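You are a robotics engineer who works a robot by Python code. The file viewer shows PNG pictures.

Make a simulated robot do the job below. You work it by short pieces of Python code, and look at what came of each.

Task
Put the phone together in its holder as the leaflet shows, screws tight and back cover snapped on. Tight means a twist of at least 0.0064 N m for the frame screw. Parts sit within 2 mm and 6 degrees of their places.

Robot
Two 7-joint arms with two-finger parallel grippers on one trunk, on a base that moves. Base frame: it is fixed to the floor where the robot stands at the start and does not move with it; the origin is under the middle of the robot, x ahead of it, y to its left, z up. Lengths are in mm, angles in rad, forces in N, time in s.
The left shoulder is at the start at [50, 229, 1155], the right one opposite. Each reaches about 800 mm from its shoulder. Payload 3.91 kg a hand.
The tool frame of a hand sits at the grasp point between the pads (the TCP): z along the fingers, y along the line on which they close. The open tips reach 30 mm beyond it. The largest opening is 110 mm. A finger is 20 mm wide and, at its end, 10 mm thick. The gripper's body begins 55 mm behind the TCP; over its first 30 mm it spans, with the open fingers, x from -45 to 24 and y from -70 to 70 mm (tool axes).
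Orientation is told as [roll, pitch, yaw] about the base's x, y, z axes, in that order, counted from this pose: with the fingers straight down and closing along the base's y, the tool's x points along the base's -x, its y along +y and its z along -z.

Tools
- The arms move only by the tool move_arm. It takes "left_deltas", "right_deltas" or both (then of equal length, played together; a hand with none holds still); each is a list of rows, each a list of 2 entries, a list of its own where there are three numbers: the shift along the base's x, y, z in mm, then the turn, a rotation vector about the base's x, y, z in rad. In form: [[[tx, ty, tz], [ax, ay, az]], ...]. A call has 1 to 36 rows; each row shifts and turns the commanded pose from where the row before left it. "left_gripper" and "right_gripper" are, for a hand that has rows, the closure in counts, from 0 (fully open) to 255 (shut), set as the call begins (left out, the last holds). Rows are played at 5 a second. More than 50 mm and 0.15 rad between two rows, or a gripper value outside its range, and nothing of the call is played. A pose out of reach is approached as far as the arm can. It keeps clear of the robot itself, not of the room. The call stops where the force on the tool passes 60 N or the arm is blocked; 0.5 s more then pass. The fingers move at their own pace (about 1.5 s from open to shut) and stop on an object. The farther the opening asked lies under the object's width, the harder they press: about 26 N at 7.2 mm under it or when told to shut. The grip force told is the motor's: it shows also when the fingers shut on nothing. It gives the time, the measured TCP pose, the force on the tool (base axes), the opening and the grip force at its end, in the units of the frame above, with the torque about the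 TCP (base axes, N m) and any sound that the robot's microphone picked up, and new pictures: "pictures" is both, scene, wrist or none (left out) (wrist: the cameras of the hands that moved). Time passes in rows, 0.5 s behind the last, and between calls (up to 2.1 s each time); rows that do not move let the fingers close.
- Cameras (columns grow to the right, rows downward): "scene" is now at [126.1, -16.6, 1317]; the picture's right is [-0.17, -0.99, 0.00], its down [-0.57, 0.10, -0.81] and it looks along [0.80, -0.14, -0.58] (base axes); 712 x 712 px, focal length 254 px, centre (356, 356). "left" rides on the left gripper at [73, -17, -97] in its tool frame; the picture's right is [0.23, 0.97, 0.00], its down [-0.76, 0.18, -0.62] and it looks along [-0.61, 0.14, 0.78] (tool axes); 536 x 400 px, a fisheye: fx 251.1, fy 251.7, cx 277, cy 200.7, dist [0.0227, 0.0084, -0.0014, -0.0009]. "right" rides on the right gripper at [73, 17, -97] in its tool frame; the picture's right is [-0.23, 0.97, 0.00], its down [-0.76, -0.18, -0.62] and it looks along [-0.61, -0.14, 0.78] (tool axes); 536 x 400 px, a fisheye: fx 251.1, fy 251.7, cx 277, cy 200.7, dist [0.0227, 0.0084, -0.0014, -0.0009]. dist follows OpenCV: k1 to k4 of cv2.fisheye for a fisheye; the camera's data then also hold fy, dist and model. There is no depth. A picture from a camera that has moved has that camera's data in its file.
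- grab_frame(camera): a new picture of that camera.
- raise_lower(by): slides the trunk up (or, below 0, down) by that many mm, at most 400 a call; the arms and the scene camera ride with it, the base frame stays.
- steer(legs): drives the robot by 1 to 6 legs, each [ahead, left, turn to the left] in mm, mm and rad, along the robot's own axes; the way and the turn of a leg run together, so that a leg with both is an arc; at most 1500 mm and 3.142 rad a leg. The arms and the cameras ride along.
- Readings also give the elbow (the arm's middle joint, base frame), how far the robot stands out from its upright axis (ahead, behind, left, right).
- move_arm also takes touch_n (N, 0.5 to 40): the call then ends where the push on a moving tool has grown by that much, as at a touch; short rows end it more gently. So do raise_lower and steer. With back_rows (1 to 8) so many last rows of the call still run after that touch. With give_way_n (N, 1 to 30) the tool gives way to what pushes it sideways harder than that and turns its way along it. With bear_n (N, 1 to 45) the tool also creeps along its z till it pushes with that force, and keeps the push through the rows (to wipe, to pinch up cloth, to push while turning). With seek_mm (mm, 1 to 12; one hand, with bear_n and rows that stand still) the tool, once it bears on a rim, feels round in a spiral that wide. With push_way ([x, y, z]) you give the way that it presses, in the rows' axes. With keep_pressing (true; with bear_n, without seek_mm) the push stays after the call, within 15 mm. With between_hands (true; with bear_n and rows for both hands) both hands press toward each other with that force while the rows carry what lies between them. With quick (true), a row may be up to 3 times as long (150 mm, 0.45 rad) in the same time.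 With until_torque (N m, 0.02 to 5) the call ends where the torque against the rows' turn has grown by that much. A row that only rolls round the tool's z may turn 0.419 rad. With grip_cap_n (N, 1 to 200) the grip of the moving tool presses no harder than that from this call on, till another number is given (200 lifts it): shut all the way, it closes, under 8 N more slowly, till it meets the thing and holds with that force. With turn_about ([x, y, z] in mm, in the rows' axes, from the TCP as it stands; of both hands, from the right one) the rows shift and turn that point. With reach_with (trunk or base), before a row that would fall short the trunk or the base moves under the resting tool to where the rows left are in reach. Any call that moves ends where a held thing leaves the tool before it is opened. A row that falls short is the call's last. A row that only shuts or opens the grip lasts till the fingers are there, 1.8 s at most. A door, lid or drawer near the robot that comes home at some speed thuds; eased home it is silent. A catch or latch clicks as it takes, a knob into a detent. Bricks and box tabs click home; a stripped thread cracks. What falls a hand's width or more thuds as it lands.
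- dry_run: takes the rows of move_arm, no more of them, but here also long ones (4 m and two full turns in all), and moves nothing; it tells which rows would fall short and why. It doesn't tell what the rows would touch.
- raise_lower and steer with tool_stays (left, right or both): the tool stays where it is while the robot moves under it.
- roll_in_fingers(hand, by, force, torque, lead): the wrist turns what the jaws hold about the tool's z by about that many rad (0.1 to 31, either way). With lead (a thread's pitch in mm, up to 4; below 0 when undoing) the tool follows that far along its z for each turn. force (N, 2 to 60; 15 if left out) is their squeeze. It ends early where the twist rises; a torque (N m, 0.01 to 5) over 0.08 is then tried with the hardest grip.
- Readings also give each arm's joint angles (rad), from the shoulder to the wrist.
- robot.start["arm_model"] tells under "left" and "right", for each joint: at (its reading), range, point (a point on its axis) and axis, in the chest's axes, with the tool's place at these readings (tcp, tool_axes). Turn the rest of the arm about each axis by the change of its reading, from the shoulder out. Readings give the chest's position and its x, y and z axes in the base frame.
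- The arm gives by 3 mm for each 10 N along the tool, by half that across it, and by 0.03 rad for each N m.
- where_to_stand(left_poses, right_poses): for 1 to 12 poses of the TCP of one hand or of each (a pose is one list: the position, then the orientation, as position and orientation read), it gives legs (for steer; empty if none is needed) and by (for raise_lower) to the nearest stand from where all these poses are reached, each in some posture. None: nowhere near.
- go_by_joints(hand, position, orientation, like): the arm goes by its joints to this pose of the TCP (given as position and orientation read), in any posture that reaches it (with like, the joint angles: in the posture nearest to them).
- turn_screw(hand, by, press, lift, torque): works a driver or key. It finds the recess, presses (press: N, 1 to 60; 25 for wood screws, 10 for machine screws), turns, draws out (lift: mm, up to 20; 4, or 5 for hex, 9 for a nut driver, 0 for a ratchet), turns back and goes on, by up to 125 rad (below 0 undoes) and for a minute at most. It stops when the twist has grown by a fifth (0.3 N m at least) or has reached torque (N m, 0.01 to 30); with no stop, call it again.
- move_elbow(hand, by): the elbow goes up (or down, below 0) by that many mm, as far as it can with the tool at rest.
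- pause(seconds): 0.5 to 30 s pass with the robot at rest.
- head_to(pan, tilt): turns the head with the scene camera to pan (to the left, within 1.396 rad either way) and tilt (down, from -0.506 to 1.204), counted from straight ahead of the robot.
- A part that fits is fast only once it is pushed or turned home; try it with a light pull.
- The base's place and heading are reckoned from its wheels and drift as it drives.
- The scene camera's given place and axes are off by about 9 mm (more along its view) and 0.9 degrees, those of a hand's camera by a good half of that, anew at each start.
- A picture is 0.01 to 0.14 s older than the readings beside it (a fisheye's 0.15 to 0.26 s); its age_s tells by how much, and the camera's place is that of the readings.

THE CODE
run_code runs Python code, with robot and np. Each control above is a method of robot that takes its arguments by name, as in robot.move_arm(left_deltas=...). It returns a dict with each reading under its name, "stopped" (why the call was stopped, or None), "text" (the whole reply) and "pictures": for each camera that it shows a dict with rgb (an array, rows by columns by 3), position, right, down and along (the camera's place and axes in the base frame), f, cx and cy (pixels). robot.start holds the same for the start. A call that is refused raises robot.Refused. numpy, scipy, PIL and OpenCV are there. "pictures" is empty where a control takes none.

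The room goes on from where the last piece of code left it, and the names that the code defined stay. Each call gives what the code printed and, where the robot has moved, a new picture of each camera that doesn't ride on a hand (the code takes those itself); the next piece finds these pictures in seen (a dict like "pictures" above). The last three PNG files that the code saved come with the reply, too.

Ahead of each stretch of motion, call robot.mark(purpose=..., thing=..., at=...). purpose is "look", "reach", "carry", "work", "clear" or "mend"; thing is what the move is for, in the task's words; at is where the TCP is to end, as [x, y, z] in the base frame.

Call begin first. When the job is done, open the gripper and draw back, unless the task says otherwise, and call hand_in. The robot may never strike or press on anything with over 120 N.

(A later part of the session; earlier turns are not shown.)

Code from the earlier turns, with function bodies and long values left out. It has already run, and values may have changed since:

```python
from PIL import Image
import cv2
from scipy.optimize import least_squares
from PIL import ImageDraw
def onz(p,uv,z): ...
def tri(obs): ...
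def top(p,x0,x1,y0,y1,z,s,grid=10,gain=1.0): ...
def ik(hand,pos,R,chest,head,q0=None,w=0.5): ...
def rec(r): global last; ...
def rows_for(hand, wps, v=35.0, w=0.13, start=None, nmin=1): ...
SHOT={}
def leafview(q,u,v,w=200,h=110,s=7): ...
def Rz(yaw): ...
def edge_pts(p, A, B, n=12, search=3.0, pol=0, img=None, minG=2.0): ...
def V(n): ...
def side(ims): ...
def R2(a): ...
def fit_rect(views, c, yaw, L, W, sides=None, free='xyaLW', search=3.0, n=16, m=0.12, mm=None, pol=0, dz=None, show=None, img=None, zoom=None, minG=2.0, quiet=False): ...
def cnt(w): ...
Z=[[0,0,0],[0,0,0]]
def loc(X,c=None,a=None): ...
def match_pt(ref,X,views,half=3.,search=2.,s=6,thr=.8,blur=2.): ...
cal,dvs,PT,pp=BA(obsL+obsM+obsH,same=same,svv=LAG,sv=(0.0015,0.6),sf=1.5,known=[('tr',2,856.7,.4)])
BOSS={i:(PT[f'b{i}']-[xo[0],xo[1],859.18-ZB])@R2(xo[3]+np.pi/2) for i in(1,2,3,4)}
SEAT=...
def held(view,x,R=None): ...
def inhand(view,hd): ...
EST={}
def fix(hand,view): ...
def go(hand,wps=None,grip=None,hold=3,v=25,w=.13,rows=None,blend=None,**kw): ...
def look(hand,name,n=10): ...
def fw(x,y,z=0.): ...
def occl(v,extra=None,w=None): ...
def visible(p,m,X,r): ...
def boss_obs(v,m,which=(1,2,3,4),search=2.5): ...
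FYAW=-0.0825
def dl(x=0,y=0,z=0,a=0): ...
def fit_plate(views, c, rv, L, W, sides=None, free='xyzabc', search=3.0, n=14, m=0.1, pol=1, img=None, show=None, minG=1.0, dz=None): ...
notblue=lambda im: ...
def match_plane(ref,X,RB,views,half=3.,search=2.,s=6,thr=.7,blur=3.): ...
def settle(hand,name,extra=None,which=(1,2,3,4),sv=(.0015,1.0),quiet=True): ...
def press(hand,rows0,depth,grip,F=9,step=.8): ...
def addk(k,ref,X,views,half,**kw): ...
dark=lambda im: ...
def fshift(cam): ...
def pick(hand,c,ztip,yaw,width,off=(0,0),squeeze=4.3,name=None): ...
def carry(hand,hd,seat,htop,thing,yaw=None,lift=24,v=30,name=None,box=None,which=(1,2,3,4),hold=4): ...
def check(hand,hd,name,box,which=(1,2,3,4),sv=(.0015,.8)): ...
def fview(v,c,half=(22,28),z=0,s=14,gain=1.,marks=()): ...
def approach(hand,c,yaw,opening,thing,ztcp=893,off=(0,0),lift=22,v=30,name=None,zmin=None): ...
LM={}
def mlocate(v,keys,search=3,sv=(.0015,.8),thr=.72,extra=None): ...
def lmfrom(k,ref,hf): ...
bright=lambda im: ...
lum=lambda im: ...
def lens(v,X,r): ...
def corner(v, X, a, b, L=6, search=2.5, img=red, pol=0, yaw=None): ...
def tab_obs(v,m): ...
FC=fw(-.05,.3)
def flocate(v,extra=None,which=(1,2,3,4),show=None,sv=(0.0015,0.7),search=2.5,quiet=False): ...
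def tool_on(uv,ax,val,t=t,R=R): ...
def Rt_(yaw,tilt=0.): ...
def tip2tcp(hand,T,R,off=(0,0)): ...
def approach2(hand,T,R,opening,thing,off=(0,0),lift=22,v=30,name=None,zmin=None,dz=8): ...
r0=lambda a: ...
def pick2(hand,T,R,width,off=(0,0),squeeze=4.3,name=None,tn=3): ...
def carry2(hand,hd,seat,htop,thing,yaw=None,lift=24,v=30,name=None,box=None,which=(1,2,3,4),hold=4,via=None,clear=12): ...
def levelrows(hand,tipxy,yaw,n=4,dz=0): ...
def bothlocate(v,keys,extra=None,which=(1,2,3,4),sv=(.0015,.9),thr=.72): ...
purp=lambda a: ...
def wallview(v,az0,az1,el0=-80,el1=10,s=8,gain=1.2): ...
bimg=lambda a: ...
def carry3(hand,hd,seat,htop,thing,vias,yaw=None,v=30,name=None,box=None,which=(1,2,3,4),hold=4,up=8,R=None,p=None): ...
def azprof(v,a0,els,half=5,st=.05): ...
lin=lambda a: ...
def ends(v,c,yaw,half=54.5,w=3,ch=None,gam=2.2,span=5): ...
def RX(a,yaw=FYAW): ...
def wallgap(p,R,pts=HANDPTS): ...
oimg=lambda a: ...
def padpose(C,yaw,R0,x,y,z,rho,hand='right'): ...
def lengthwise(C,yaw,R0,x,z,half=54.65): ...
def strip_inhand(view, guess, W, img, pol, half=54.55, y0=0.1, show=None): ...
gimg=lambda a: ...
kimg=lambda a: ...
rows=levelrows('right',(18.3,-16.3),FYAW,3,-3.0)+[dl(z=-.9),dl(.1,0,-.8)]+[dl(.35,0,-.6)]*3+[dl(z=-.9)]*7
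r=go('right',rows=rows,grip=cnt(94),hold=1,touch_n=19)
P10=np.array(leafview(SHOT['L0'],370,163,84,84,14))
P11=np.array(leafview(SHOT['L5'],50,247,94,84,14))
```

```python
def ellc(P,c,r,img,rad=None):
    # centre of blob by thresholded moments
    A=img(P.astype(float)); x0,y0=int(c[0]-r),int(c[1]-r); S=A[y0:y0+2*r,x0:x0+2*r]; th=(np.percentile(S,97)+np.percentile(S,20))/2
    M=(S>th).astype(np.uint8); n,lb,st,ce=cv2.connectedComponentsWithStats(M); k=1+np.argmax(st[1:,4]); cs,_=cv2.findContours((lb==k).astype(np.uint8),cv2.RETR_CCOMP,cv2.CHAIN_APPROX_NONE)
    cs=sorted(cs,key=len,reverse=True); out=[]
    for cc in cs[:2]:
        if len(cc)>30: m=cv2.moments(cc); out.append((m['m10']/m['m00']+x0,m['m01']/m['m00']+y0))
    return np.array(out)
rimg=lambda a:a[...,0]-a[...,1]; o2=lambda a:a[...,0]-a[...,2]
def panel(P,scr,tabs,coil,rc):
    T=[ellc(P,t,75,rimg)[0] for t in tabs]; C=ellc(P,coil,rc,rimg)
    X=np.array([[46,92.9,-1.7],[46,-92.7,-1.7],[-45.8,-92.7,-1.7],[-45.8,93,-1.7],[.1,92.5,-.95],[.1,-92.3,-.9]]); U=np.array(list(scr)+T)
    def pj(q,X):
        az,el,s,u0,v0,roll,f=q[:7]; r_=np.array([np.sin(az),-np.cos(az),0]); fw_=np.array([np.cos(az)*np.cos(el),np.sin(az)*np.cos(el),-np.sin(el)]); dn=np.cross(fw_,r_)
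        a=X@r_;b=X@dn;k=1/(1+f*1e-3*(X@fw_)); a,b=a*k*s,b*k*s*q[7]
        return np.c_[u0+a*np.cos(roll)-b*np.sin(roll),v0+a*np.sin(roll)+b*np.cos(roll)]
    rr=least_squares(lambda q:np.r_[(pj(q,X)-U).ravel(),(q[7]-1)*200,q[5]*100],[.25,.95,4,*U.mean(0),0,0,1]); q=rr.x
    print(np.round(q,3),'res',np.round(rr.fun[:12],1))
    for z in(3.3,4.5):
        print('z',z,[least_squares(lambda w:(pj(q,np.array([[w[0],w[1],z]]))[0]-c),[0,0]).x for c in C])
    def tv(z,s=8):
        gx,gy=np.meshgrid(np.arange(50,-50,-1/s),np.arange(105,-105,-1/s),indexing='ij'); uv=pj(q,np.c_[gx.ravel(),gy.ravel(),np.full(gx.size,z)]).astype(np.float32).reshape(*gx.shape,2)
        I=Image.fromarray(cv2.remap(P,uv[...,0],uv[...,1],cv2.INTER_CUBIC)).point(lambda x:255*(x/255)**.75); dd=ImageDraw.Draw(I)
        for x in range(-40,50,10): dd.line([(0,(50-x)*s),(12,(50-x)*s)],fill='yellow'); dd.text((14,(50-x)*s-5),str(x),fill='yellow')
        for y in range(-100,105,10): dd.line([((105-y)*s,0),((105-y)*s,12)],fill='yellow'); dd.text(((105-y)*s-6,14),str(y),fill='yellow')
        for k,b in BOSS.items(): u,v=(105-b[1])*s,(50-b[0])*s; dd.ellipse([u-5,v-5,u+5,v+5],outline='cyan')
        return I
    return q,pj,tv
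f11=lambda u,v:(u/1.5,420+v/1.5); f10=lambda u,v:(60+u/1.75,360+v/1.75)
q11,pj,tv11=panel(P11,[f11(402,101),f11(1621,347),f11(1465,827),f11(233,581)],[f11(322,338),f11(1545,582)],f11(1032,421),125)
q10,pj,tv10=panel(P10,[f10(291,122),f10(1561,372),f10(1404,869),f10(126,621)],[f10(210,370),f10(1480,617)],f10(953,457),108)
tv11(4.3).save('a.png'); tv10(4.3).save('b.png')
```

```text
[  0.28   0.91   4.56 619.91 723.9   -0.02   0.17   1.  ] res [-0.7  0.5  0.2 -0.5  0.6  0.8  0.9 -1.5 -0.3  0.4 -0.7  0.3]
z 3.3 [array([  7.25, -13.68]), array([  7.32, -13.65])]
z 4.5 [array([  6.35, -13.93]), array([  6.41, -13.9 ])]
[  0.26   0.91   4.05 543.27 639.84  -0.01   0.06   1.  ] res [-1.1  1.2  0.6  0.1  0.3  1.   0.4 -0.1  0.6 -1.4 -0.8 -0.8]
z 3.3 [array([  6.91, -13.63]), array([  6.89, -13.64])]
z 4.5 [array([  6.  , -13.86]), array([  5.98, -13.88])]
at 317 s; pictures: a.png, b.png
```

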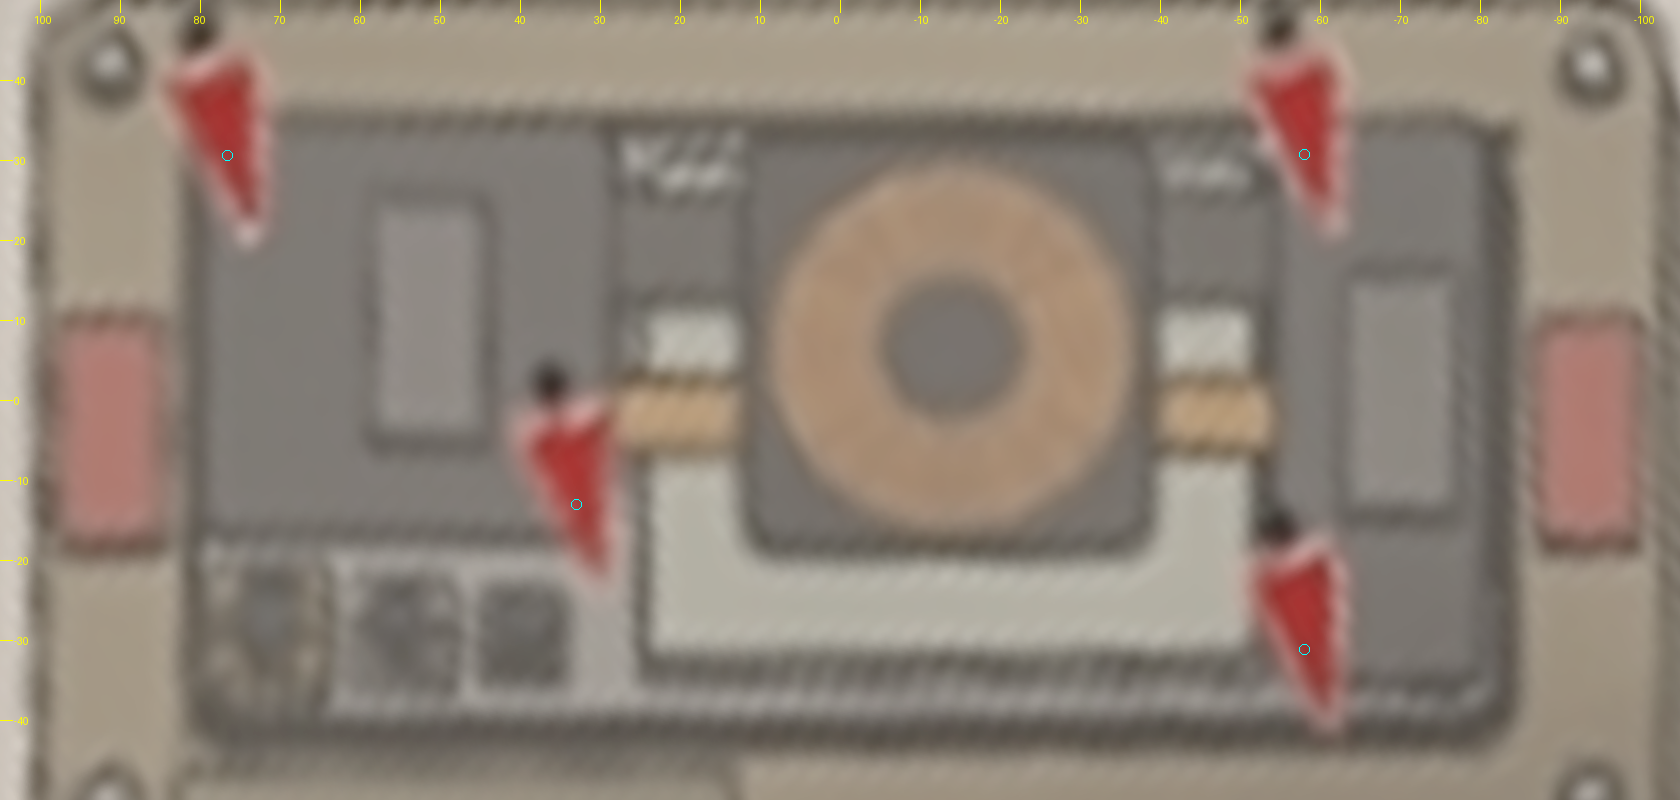

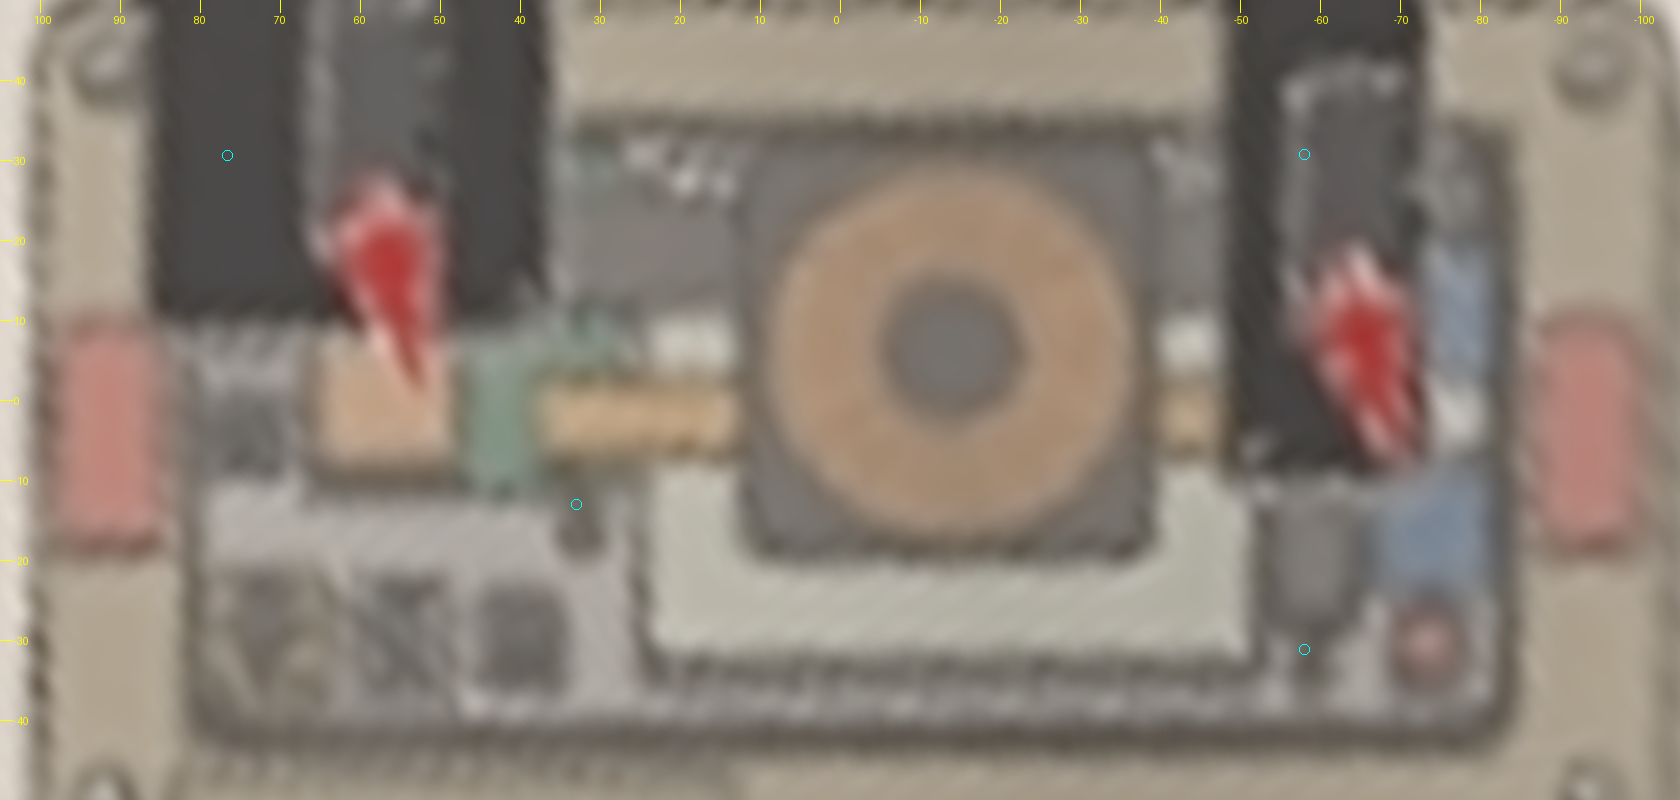

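```python
SEAT['coil']=(6.3,-13.2,50.6,50.6)
xc=fit_rect(['R63','R70','R71','R1'],[799.5,-292.7,851],-.087,50.6,50.6,free='xyzaLW',search=2,n=14,m=.12,pol=-1,img=kimg)
Rc_=Rz(xc[3])
EST['right'][0]=EST['right'][0]
p0=EST['right'][0]; p=tip2tcp('right',[xc[0],xc[1],857],Rc_); dirn=(p-p0)*[1,1,0]; dirn/=np.linalg.norm(dirn)
robot.mark(purpose='reach',thing='coil',at=list(map(float,p-[0,0,8])))
go('right',[(p0+[0,0,15],None,8),(p0+dirn*20+[0,0,27],None,15),(p-dirn*25+[0,0,18],Rc_,30),(p-dirn*3+[0,0,6],Rc_,13),(p,Rc_,6)],grip=cnt(61),hold=4)
look('right','R77'); LM['lab2']=('R70',np.array([782.5,-379.15,852.7]),9)
bothlocate('R77',['lab','lab2','coil3','st7','st8','st9','st10','st3'],thr=.6)
x1=fit_rect(['R77'],xc[:3],xc[3],xc[4],xc[5],free='xyaLW',search=2,n=14,m=.12,pol=-1,img=kimg,show='b.png')
Image.fromarray(SHOT['R77']['rgb']).resize((1340,1000),Image.BICUBIC).save('a.png')
```

```text
rect c [ 799.37 -292.73  851.47] yaw -0.1104 L 51.31 W 50.46 med res 0.11 [('R63', '+x', 14), ('R63', '+y', 13), ('R63', '-x', 10), ('R63', '-y', 14), ('R70', '+x', 14), ('R70', '+y', 14), ('R70', '-x', 14), ('R70', '-y', 14), ('R71', '+x', 14), ('R71', '+y', 14), ('R71', '-x', 14), ('R71', '-y', 14), ('R1', '+x', 14), ('R1', '+y', 14), ('R1', '-x', 12), ('R1', '-y', 14)]
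t=320.4 right pos [799.5, -293.2, 887.6] ori [0.001, -0.001, -0.11] F [0.3, 0.4, 0.8] w 61.1 g 0.1 stopped: None
    ["right joints allow a turn about the tool's z of: [5.411, -0.524]"]
    est [ 799.88 -293.06  887.18] [   0.3    -0.3  -110.25] M [0.0, 0.01, 0.05]
['lab', 'lab2', 'coil3', 'st8', 'st9', 'st3']
R77 dv [ 0.13 -0.67  0.64] [ 0.23 -0.41 -0.68] pt res [0.34 0.29 0.3  0.31 0.45 1.03] edge rms 0.00 tcp [ 799.21 -292.66  887.44]
rect c [ 798.74 -292.32  851.47] yaw -0.1081 L 51.98 W 51.47 med res 0.10 [('R77', '+x', 14), ('R77', '+y', 10), ('R77', '-x', 14), ('R77', '-y', 14)]
at 320 s; pictures: scene, b.png, a.png
```

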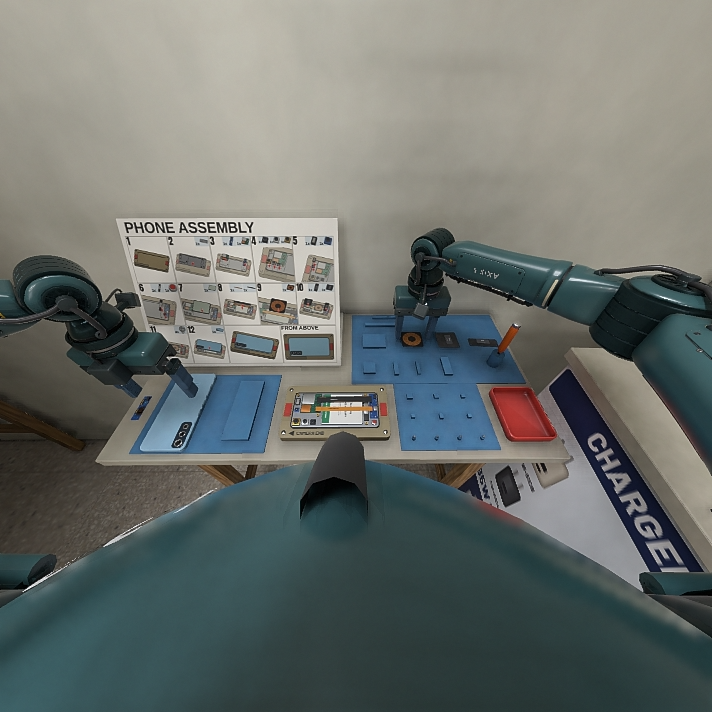

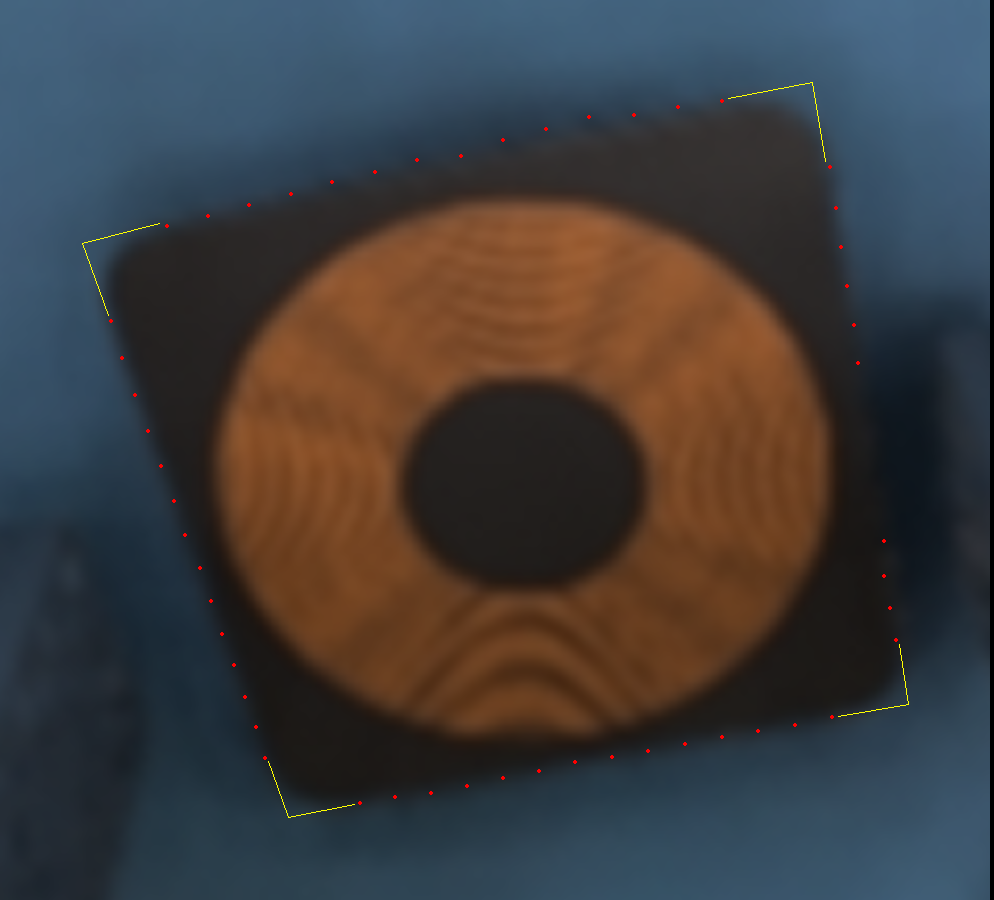

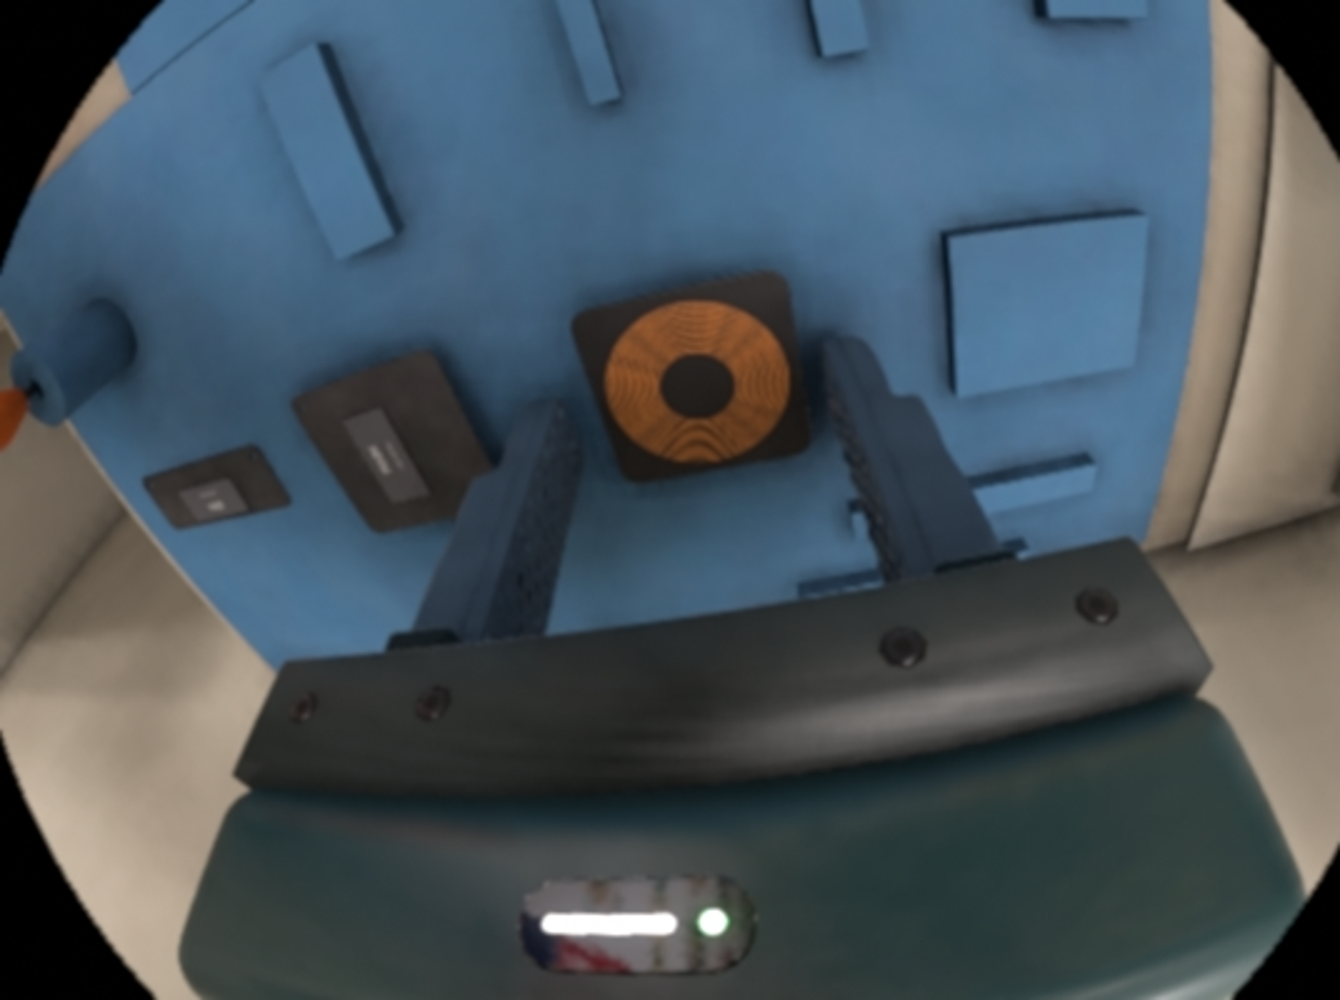

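```python
def circ(v,c,r,pol,img=oimg,search=2.5,m=None):
    p=V(v); im=img(p['rgb']); c=np.array(c,float)
    for it in range(3):
        P_=[]
        for a in np.arange(0,6.28,.12):
            u=np.array([np.cos(a),np.sin(a),0]);t=np.array([-u[1],u[0],0])*.05
            e=edge_pts(p,c+r*u-t,c+r*u+t,n=1,search=search if it==0 else 1.5,img=im,pol=pol)
            if e and (m is None or m[int(e[0][1][1]),int(e[0][1][0])]): P_.append(onz(p,e[0][1],c[2])[:2])
        P_=np.array(P_); x=least_squares(lambda x:np.linalg.norm(P_-x[:2],axis=1)-x[2],[c[0],c[1],r],loss='soft_l1',f_scale=.15).x; c[:2]=x[:2]; r=x[2]
    return c,round(r,2),len(P_)
print(circ('R77',[799.4,-292.6,851.2],23,1),circ('R77',[799.4,-292.6,851.2],8.8,-1))
c=circ('R77',[799.4,-292.6,851.2],23,1)[0]; Rc_=Rz(-0.109)
r=pick2('right',[c[0],c[1],848.7],Rc_,50.5,squeeze=3.6,name='R78')
if r:
    bothlocate('R78',['lab','lab2','st7','st8','st9','st10','st3'],thr=.6)
    cc=circ('R78',c,23,1); print(cc)
    x1=fit_rect(['R78'],cc[0],-.109,51,50.6,free='xaL',sides=['+x','-x'],search=2,n=14,m=.12,pol=-1,img=kimg,show='b.png')
    HD=list(held('R78',[*cc[0],x1[3]])); print(HD[0])
```

```text
(array([ 799.28, -292.46,  851.2 ]), np.float64(22.69), 53) (array([ 799.27, -292.47,  851.2 ]), np.float64(9.12), 53)
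pick tcp [ 799.95 -292.72  878.7 ]
t=321.4 right pos [801.4, -293.1, 877.7] ori [0.001, -0.001, -0.11] F [-0.5, -0.5, 0.9] w 61.1 g 0.1 stopped: None
    ["right joints allow a turn about the tool's z of: [5.411, -0.524]"]
    est [ 799.95 -292.72  878.7 ] [  -0.    0. -109.] M [-0.01, 0.02, 0.0]
t=322.6 right pos [801.2, -292.2, 878.1] ori [0.001, -0.004, -0.109] F [0.8, -0.8, -0.3] w 51.5 g 15.1 stopped: None
    ["right joints allow a turn about the tool's z of: [5.411, -0.524]"]
    est [ 799.95 -292.72  878.7 ] [  -0.    0. -109.] M [0.0, 0.02, 0.04]
['lab', 'lab2', 'st8', 'st9', 'st10', 'st3']
R78 dv [-0.12 -1.08  1.54] [0.42 0.33 0.18] pt res [0.2  0.35 0.37 0.43 0.87 2.09] edge rms 0.00 tcp [ 800.41 -292.57  878.77]
(array([ 799.96, -292.72,  851.2 ]), np.float64(22.68), 53)
rect c [ 799.45 -292.72  851.2 ] yaw -0.0993 L 52.27 W 50.60 med res 0.26 [('R78', '+x', 14), ('R78', '-x', 14)]
[ 0.44 -0.2  27.57]
at 323 s; pictures: scene, b.png
```

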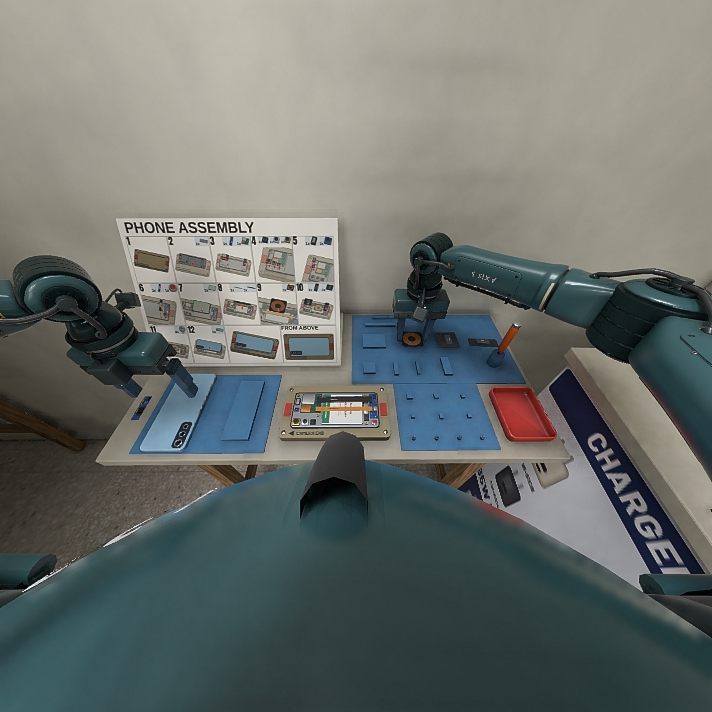

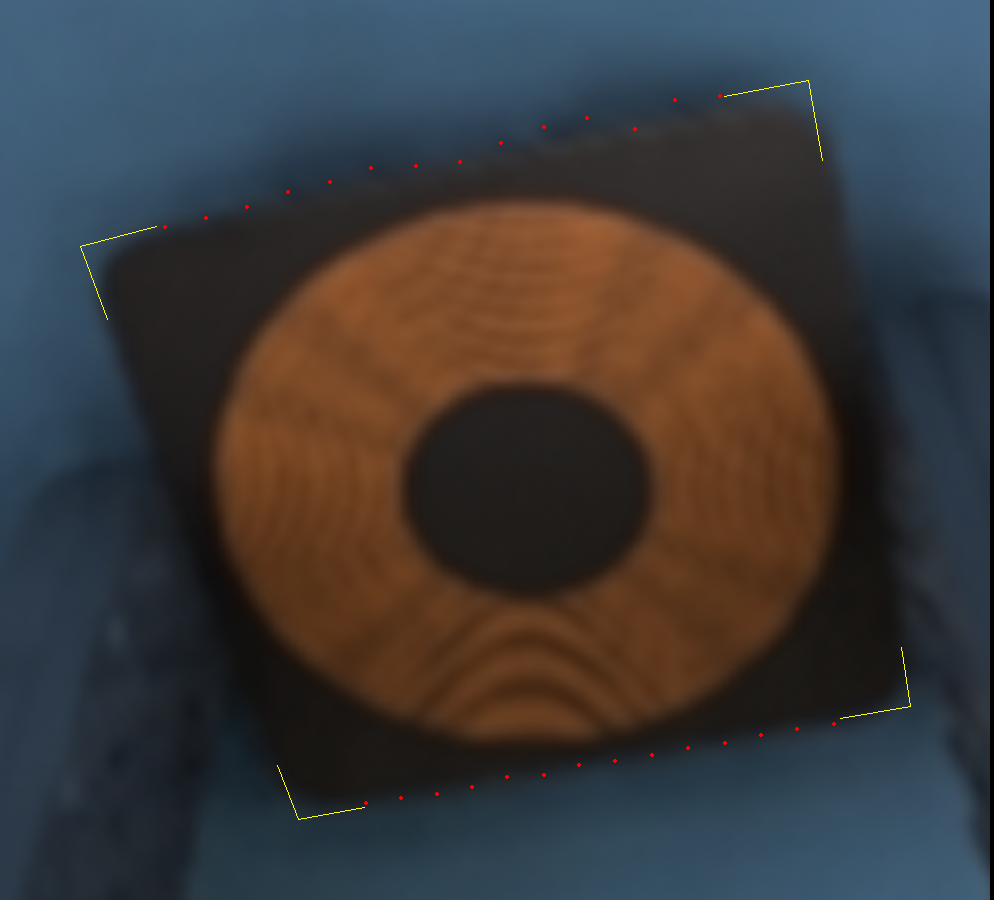

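```python
HD[1]=Rc_.T@R2(-0.108); SEAT['coil']=(6.2,-13.2,51.5,51.5)
for k in('coil','coil2','coil3','blk'): LM.pop(k,None)
l=carry2('right',HD,SEAT['coil'],10.5,'coil',name='R79',box=(53,53,-2,1),lift=24,v=28)
l=check('right',HD,'R79',(53,53,-2,1))
c_,a_=inhand('R79',HD); cc=circ('R79',c_,9.1,-1); print(loc(cc[0],FC,FYAW),cc[1:])
fview('R79',(5,-13),half=(38,48),z=l[2],s=11,gain=1.3,marks=[SEAT['coil']]).save('b.png')
```

```text
t=327.1 right pos [623.3, -112.3, 896.6] ori [-0.002, 0.001, -0.076] F [-0.1, 0.4, 0.3] w 51.5 g 15.2 stopped: None
    ["right joints allow a turn about the tool's z of: [4.712, -1.396]"]
    est [ 622.66 -112.06  896.76] [ -0.6    0.3  -81.25] M [0.03, 0.02, -0.02]
R79 ['H1', 'H3', 'H4', 'tr', 'tx1', 'tx2', 'F2', 'F3', 'F4', 'Tl1', 'Tl3', 'Tl2', 'Tl4', 'Tr1', 'Tr2', 'Tr3', 'Tr4'] dv [-0.61 -0.48  0.46] part [  6.29 -13.9    9.8 ] yaw 0.0054 tips 7.37
R79 ['H1', 'H3', 'H4', 'tr', 'tx1', 'tx2', 'F2', 'F3', 'F4', 'Tl1', 'Tl3', 'Tl2', 'Tl4', 'Tr1', 'Tr2', 'Tr3', 'Tr4'] dv [-0.01 -0.05  0.  ] part [  6.29 -13.9    9.79] yaw 0.0058 tips 7.36
[  6.34 -13.92   9.79] (np.float64(9.17), 53)
at 327 s; pictures: scene, b.png
```

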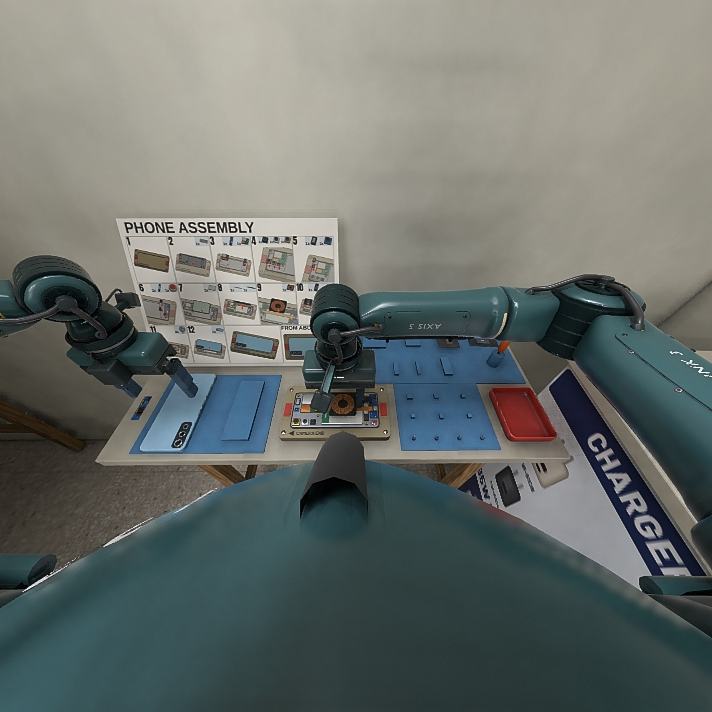

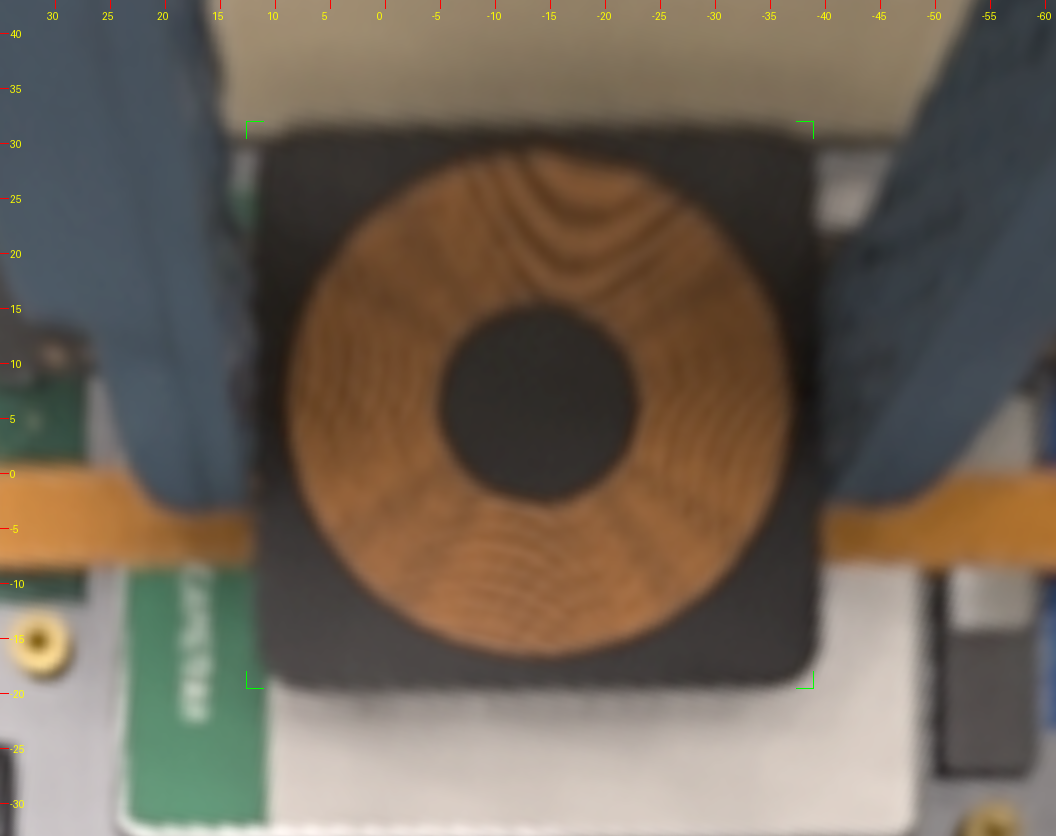

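```python
r=go('right',rows=[dl(0,.35,-1.3,-.002),dl(0,.3,-1.1,-.002),dl(z=-.8),dl(z=-.5),dl(z=-.3)],hold=3,touch_n=2.5)
l=check('right',HD,'R80',(53,53,-2,1))
if abs(l[1]+13.2)<.7 and abs(l[0]-6.2)<.7 and l[2]<6.8:
    robot.mark(purpose='clear',thing='coil',at=list(map(float,EST['right'][0]+[0,0,5])))
    r=go('right',rows=[Z]*3+[dl(z=1.4),dl(z=2),dl(z=1.6)],grip=cnt(56),hold=3)
    look('right','R81'); flocate('R81',quiet=True); fix('right','R81'); print(loc(EST['right'][0]+EST['right'][1]@[0,0,30],FC,FYAW))
    for rr_,pl in((9.1,-1),(22.7,1)):
        cc=circ('R81',fw(6.2,-13.2,4.5),rr_,pl); print(loc(cc[0],FC,FYAW),cc[1:])
    fview('R81',(5,-13),half=(38,48),z=4.5,s=11,gain=1.3,marks=[SEAT['coil']]).save('b.png')
```

```text
t=328.9 right pos [622.2, -111.8, 892.6] ori [-0.002, -0.001, -0.086] F [0.2, 0.1, -0.4] w 51.5 g 14.8 stopped: None
    ["right joints allow a turn about the tool's z of: [4.712, -1.396]"]
    est [ 622.48 -111.94  892.11] [ -2.86   0.17 -81.67] M [-0.05, -0.02, -0.03]
R80 ['H1', 'H3', 'H4', 'tr', 'tx1', 'tx2', 'F2', 'F3', 'F4', 'Tl1', 'Tl3', 'Tl2', 'Tl4', 'Tr1', 'Tr2', 'Tr3', 'Tr4'] dv [ 0.55 -0.   -0.12] part [  6.35 -12.78   5.89] yaw -0.0016 tips 3.46
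t=331.3 right pos [623.3, -113.3, 898.1] ori [-0.002, -0.001, -0.086] F [0.0, -0.5, -0.5] w 56.4 g 0.1 stopped: None
    ["right joints allow a turn about the tool's z of: [4.712, -1.396]"]
    est [ 622.56 -111.51  897.21] [ -1.55  -0.35 -85.1 ] M [0.03, 0.0, 0.01]
[  6.41 -13.27   9.59]
[  5.89 -12.63   4.5 ] (np.float64(9.08), 53)
[  5.9  -12.65   4.5 ] (np.float64(22.54), 53)
at 331 s; pictures: scene, b.png
```

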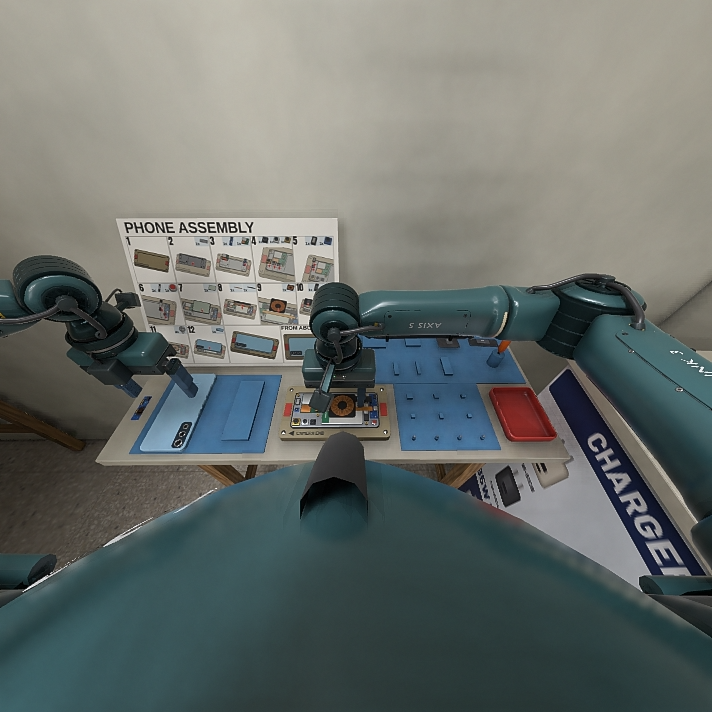

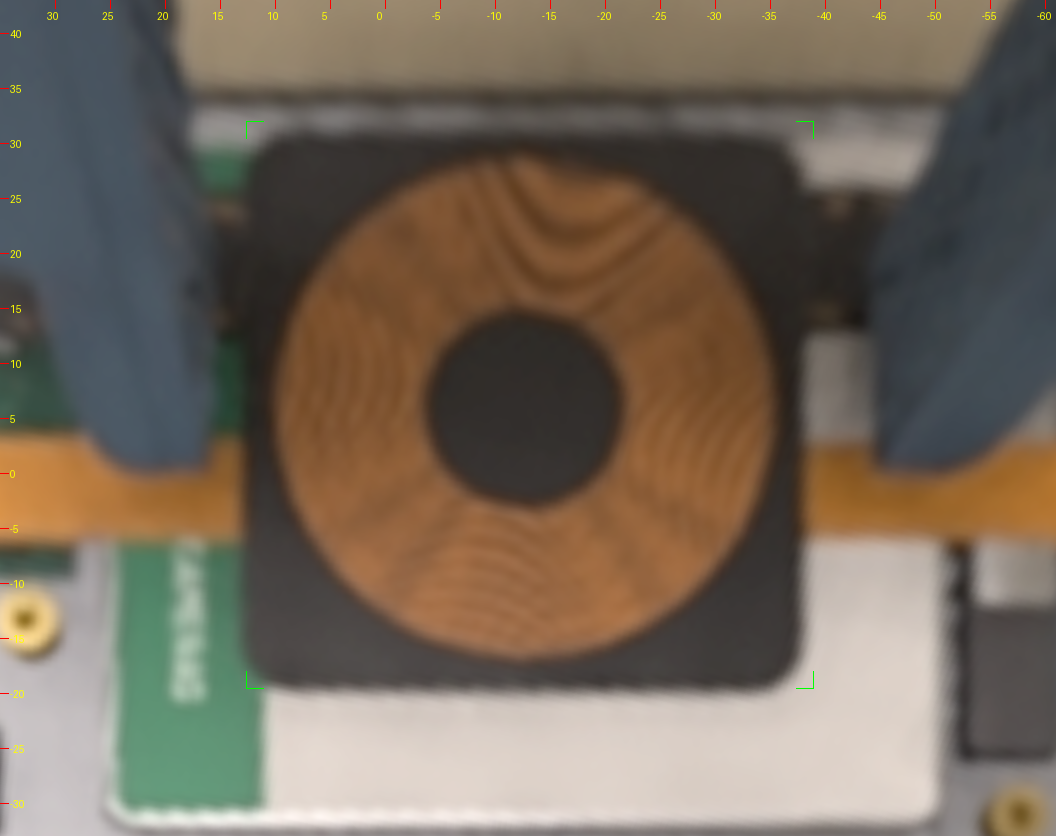

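```python
robot.mark(purpose='work',thing='coil',at=list(map(float,fw(6.5,-13.2,34))))
r=press('right',[dl(.3,0,-1)]*3+[dl(z=-.9)]*2,6.4,cnt(16),F=12)
print(r.get('heard'),loc(EST['right'][0]-[0,0,30],FC,FYAW))
side([top(V(v),745,815,-520,-420,845,9,grid=10,gain=1.7) for v in ['R30','R31']]).save('a.png')
side([top(V(v),745,825,-420,-340,851,9,grid=10,gain=1.7) for v in ['R30','R77']]).save('b.png')
```

```text
t=334.5 right pos [624.1, -112.0, 892.2] ori [-0.002, -0.001, -0.088] F [0.5, 0.5, 1.4] w 16.2 g 0.0 stopped: stopped in row 13 (right hand): the force on the tool changed by as much as was asked; the commanded pose now lies on the row's line, as far along as the tool got
    ["right joints allow a turn about the tool's z of: [4.712, -1.396]", 'heard: snap', "stopped in row 13 (right hand): the force on the tool changed by as much as was asked; the commanded pose now lies on the row's line, as far along as the tool got"]
    est [ 623.02 -112.23  892.2 ] [ -1.98  -0.72 -85.76] M [-0.01, -0.01, 0.0]
snap [  7.29 -13.21   3.45]
at 335 s; pictures: scene, a.png, b.png
```

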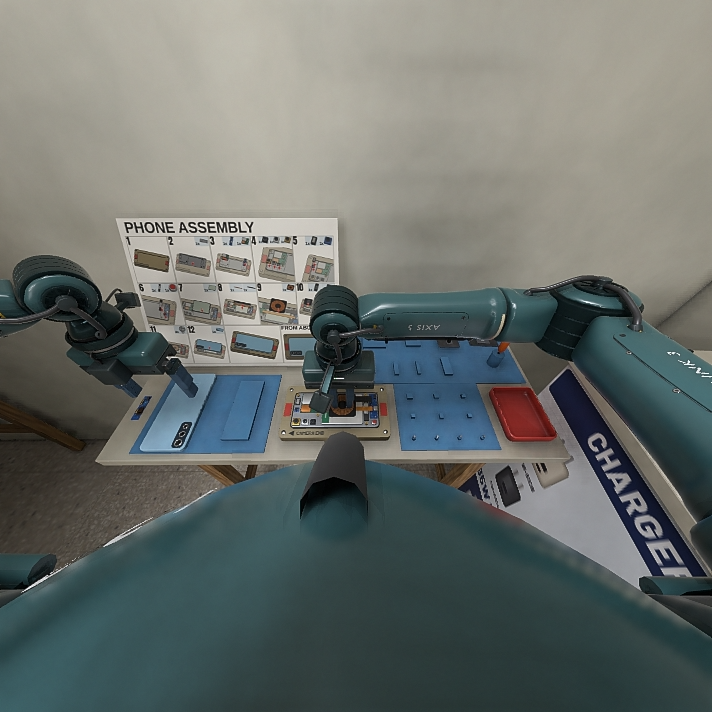

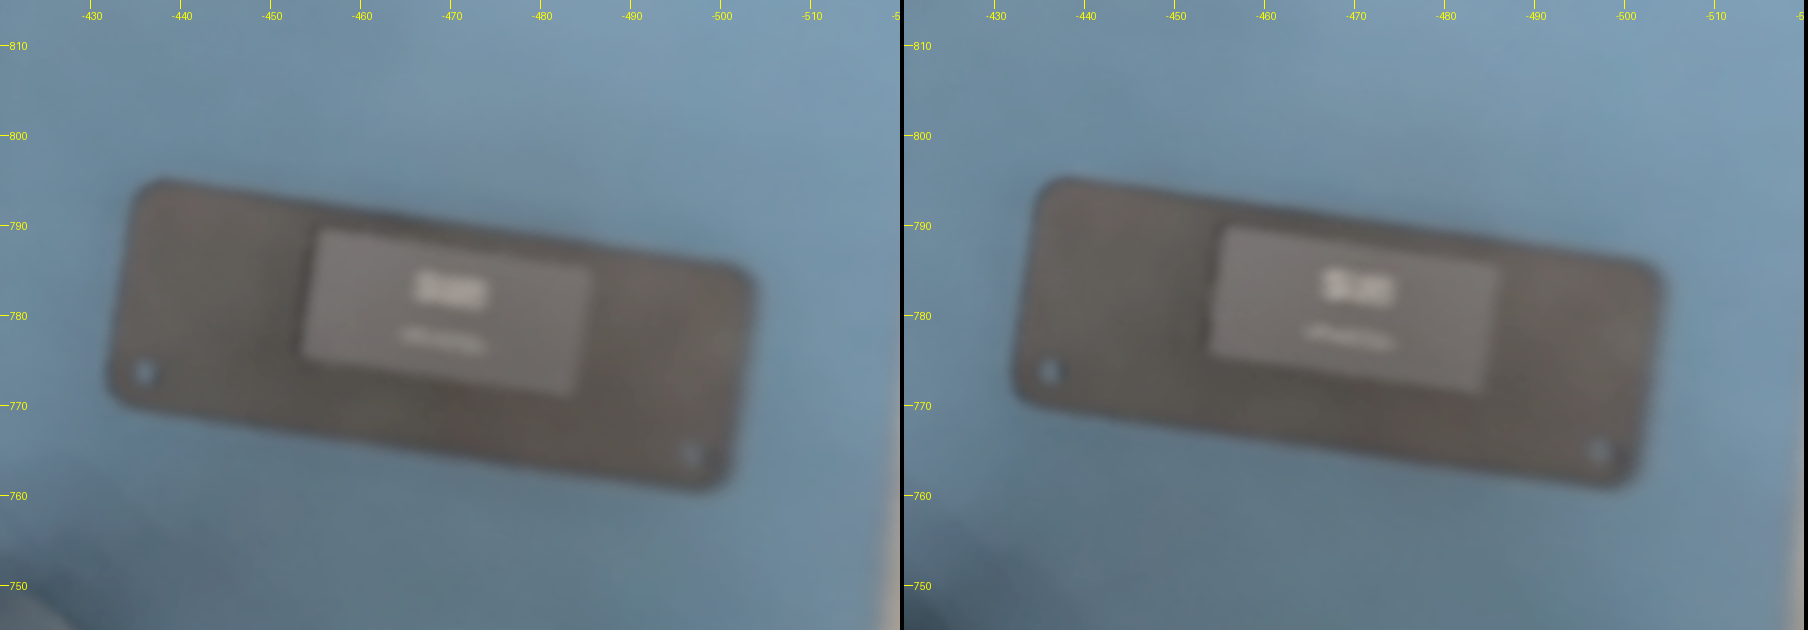

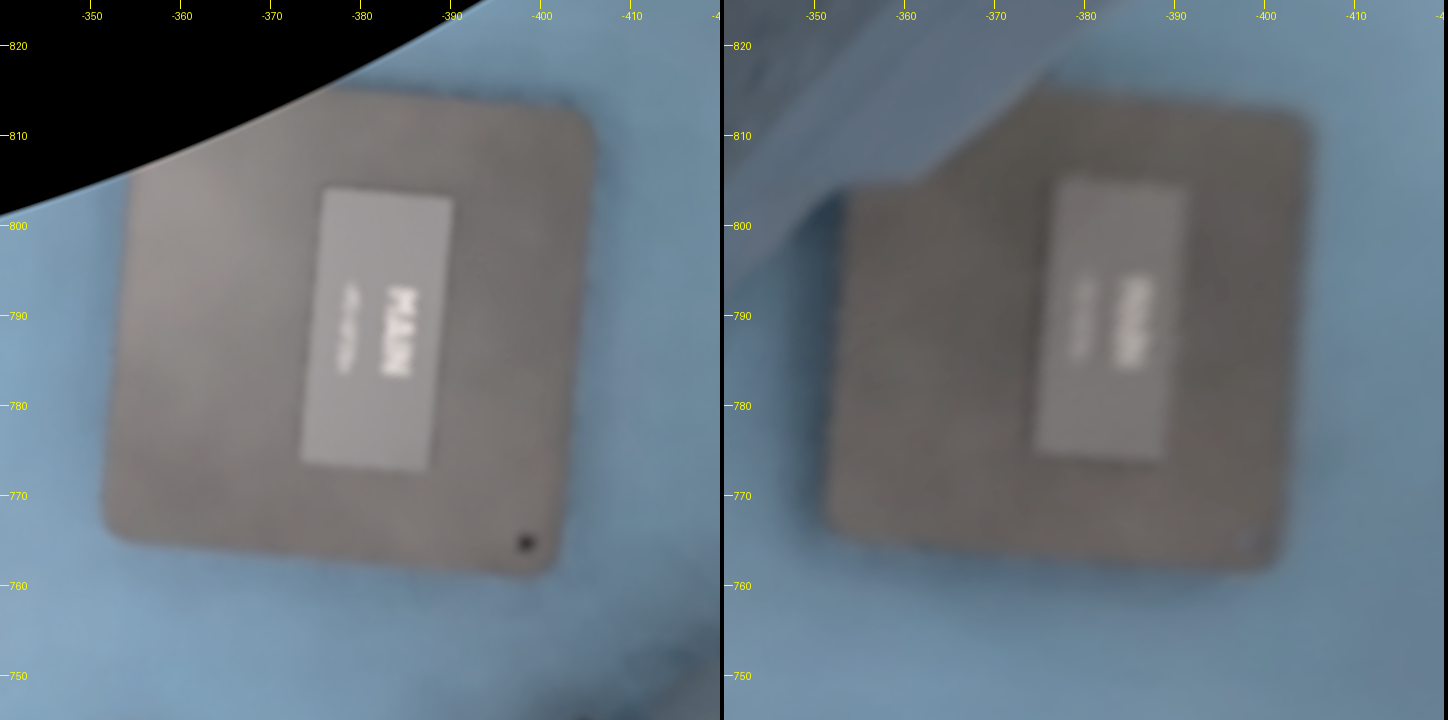

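```python
VS=['R30','R31','R47','R48','R14','R15','R77','R78','R70','R71','R53','R54','R2','R3','R42','R43','R1']
def trip(ref,X,hf,thr=.8):
    vs=[v for v in VS if visible(V(v),occl(v),np.array(X,float),hf)]
    q=match_pt(ref,np.array(X,float),vs,half=hf,search=4,s=6,thr=thr,blur=4); r=tri([(V(a),b) for a,b in q]); print([a for a,_ in q],r); return r[0]
trip('R30',[780.2,-469.5,846],7); trip('R30',[788.3,-382,852.7],7)
trip('R30',[773.7,-436,844.3],4.5,.75); trip('R30',[764.6,-398.5,851],4.5,.75)
Rl=Rz(-0.148-np.pi)
W_=[(EST['right'][0]+[0,0,25],EST['right'][1]),(np.array([720,-300,925.]),Rz(-1.7)),(np.array([790,-420,915.]),Rl),(np.array([778,-468,873.]),Rl),(np.array([785,-400,915.]),Rl),(np.array([700,-280,915.]),Rz(-4.0)),(fw(0,-67.4,33),Rz(FYAW-1.5*np.pi))]
print(robot.dry_run(right_deltas=rows_for('right',W_,v=60,w=.35))['text'])
for P_,yaw in((fw(0,-67.4,33),FYAW-1.5*np.pi),(fw(9,55,33),FYAW-1.5*np.pi)):
    for dq in (0,.5,-.5):
        q,e,el=ik('right',P_,Rz(yaw),np.array(last['chest position']),-0.096,np.array([1.35,.3,-1.58+dq,1.85,-1.8,1.57,2.9])); print(dq,q,round(e,1),el)
```

```text
['R30', 'R31', 'R77', 'R78', 'R70', 'R53', 'R54'] (array([ 780.5 , -469.67,  845.6 ]), [0.6, 0.5, 0.2, 0.2, 0.2, 0.1, 0.2])
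['R30', 'R31', 'R14', 'R15', 'R77', 'R78', 'R70', 'R71', 'R53', 'R54', 'R1'] (array([ 788.48, -381.96,  852.65]), [0.4, 0.5, 0.1, 0.6, 0.3, 0.4, 0.3, 0.5, 0.3, 0.2, 0.2])
['R30', 'R31', 'R47', 'R48', 'R14', 'R15', 'R77', 'R78', 'R70', 'R71', 'R53', 'R54'] (array([ 774.58, -435.88,  843.93]), [1.6, 1.5, 0.4, 0.7, 0.2, 0.5, 0.1, 0.2, 0.4, 1.0, 0.3, 0.6])
['R30', 'R31', 'R78', 'R53', 'R42', 'R43'] (array([ 765.  , -398.32,  850.89]), [0.8, 1.8, 0.3, 0.9, 0.1, 0.6])
every row is in reach
0 [ 0.92  0.32 -1.13  1.96 -2.1   1.96  2.95] 0.4 [ 519.52 -432.68  977.71]
0.5 [ 0.92  0.32 -1.13  1.96 -2.1   1.96  2.95] 0.4 [ 519.52 -432.68  977.71]
-0.5 [ 0.92  0.32 -1.13  1.96 -2.1   1.96  2.95] 0.4 [ 519.53 -432.68  977.71]
0 [ 0.94 -0.08 -1.16  1.59 -2.24  1.96  2.95] 1.2 [ 541.06 -312.97  979.15]
0.5 [ 0.94 -0.08 -1.16  1.59 -2.24  1.96  2.95] 1.2 [ 541.06 -312.97  979.15]
-0.5 [ 0.94 -0.08 -1.16  1.59 -2.24  1.96  2.95] 1.2 [ 541.06 -312.97  979.15]
at 335 s; pictures: scene
```

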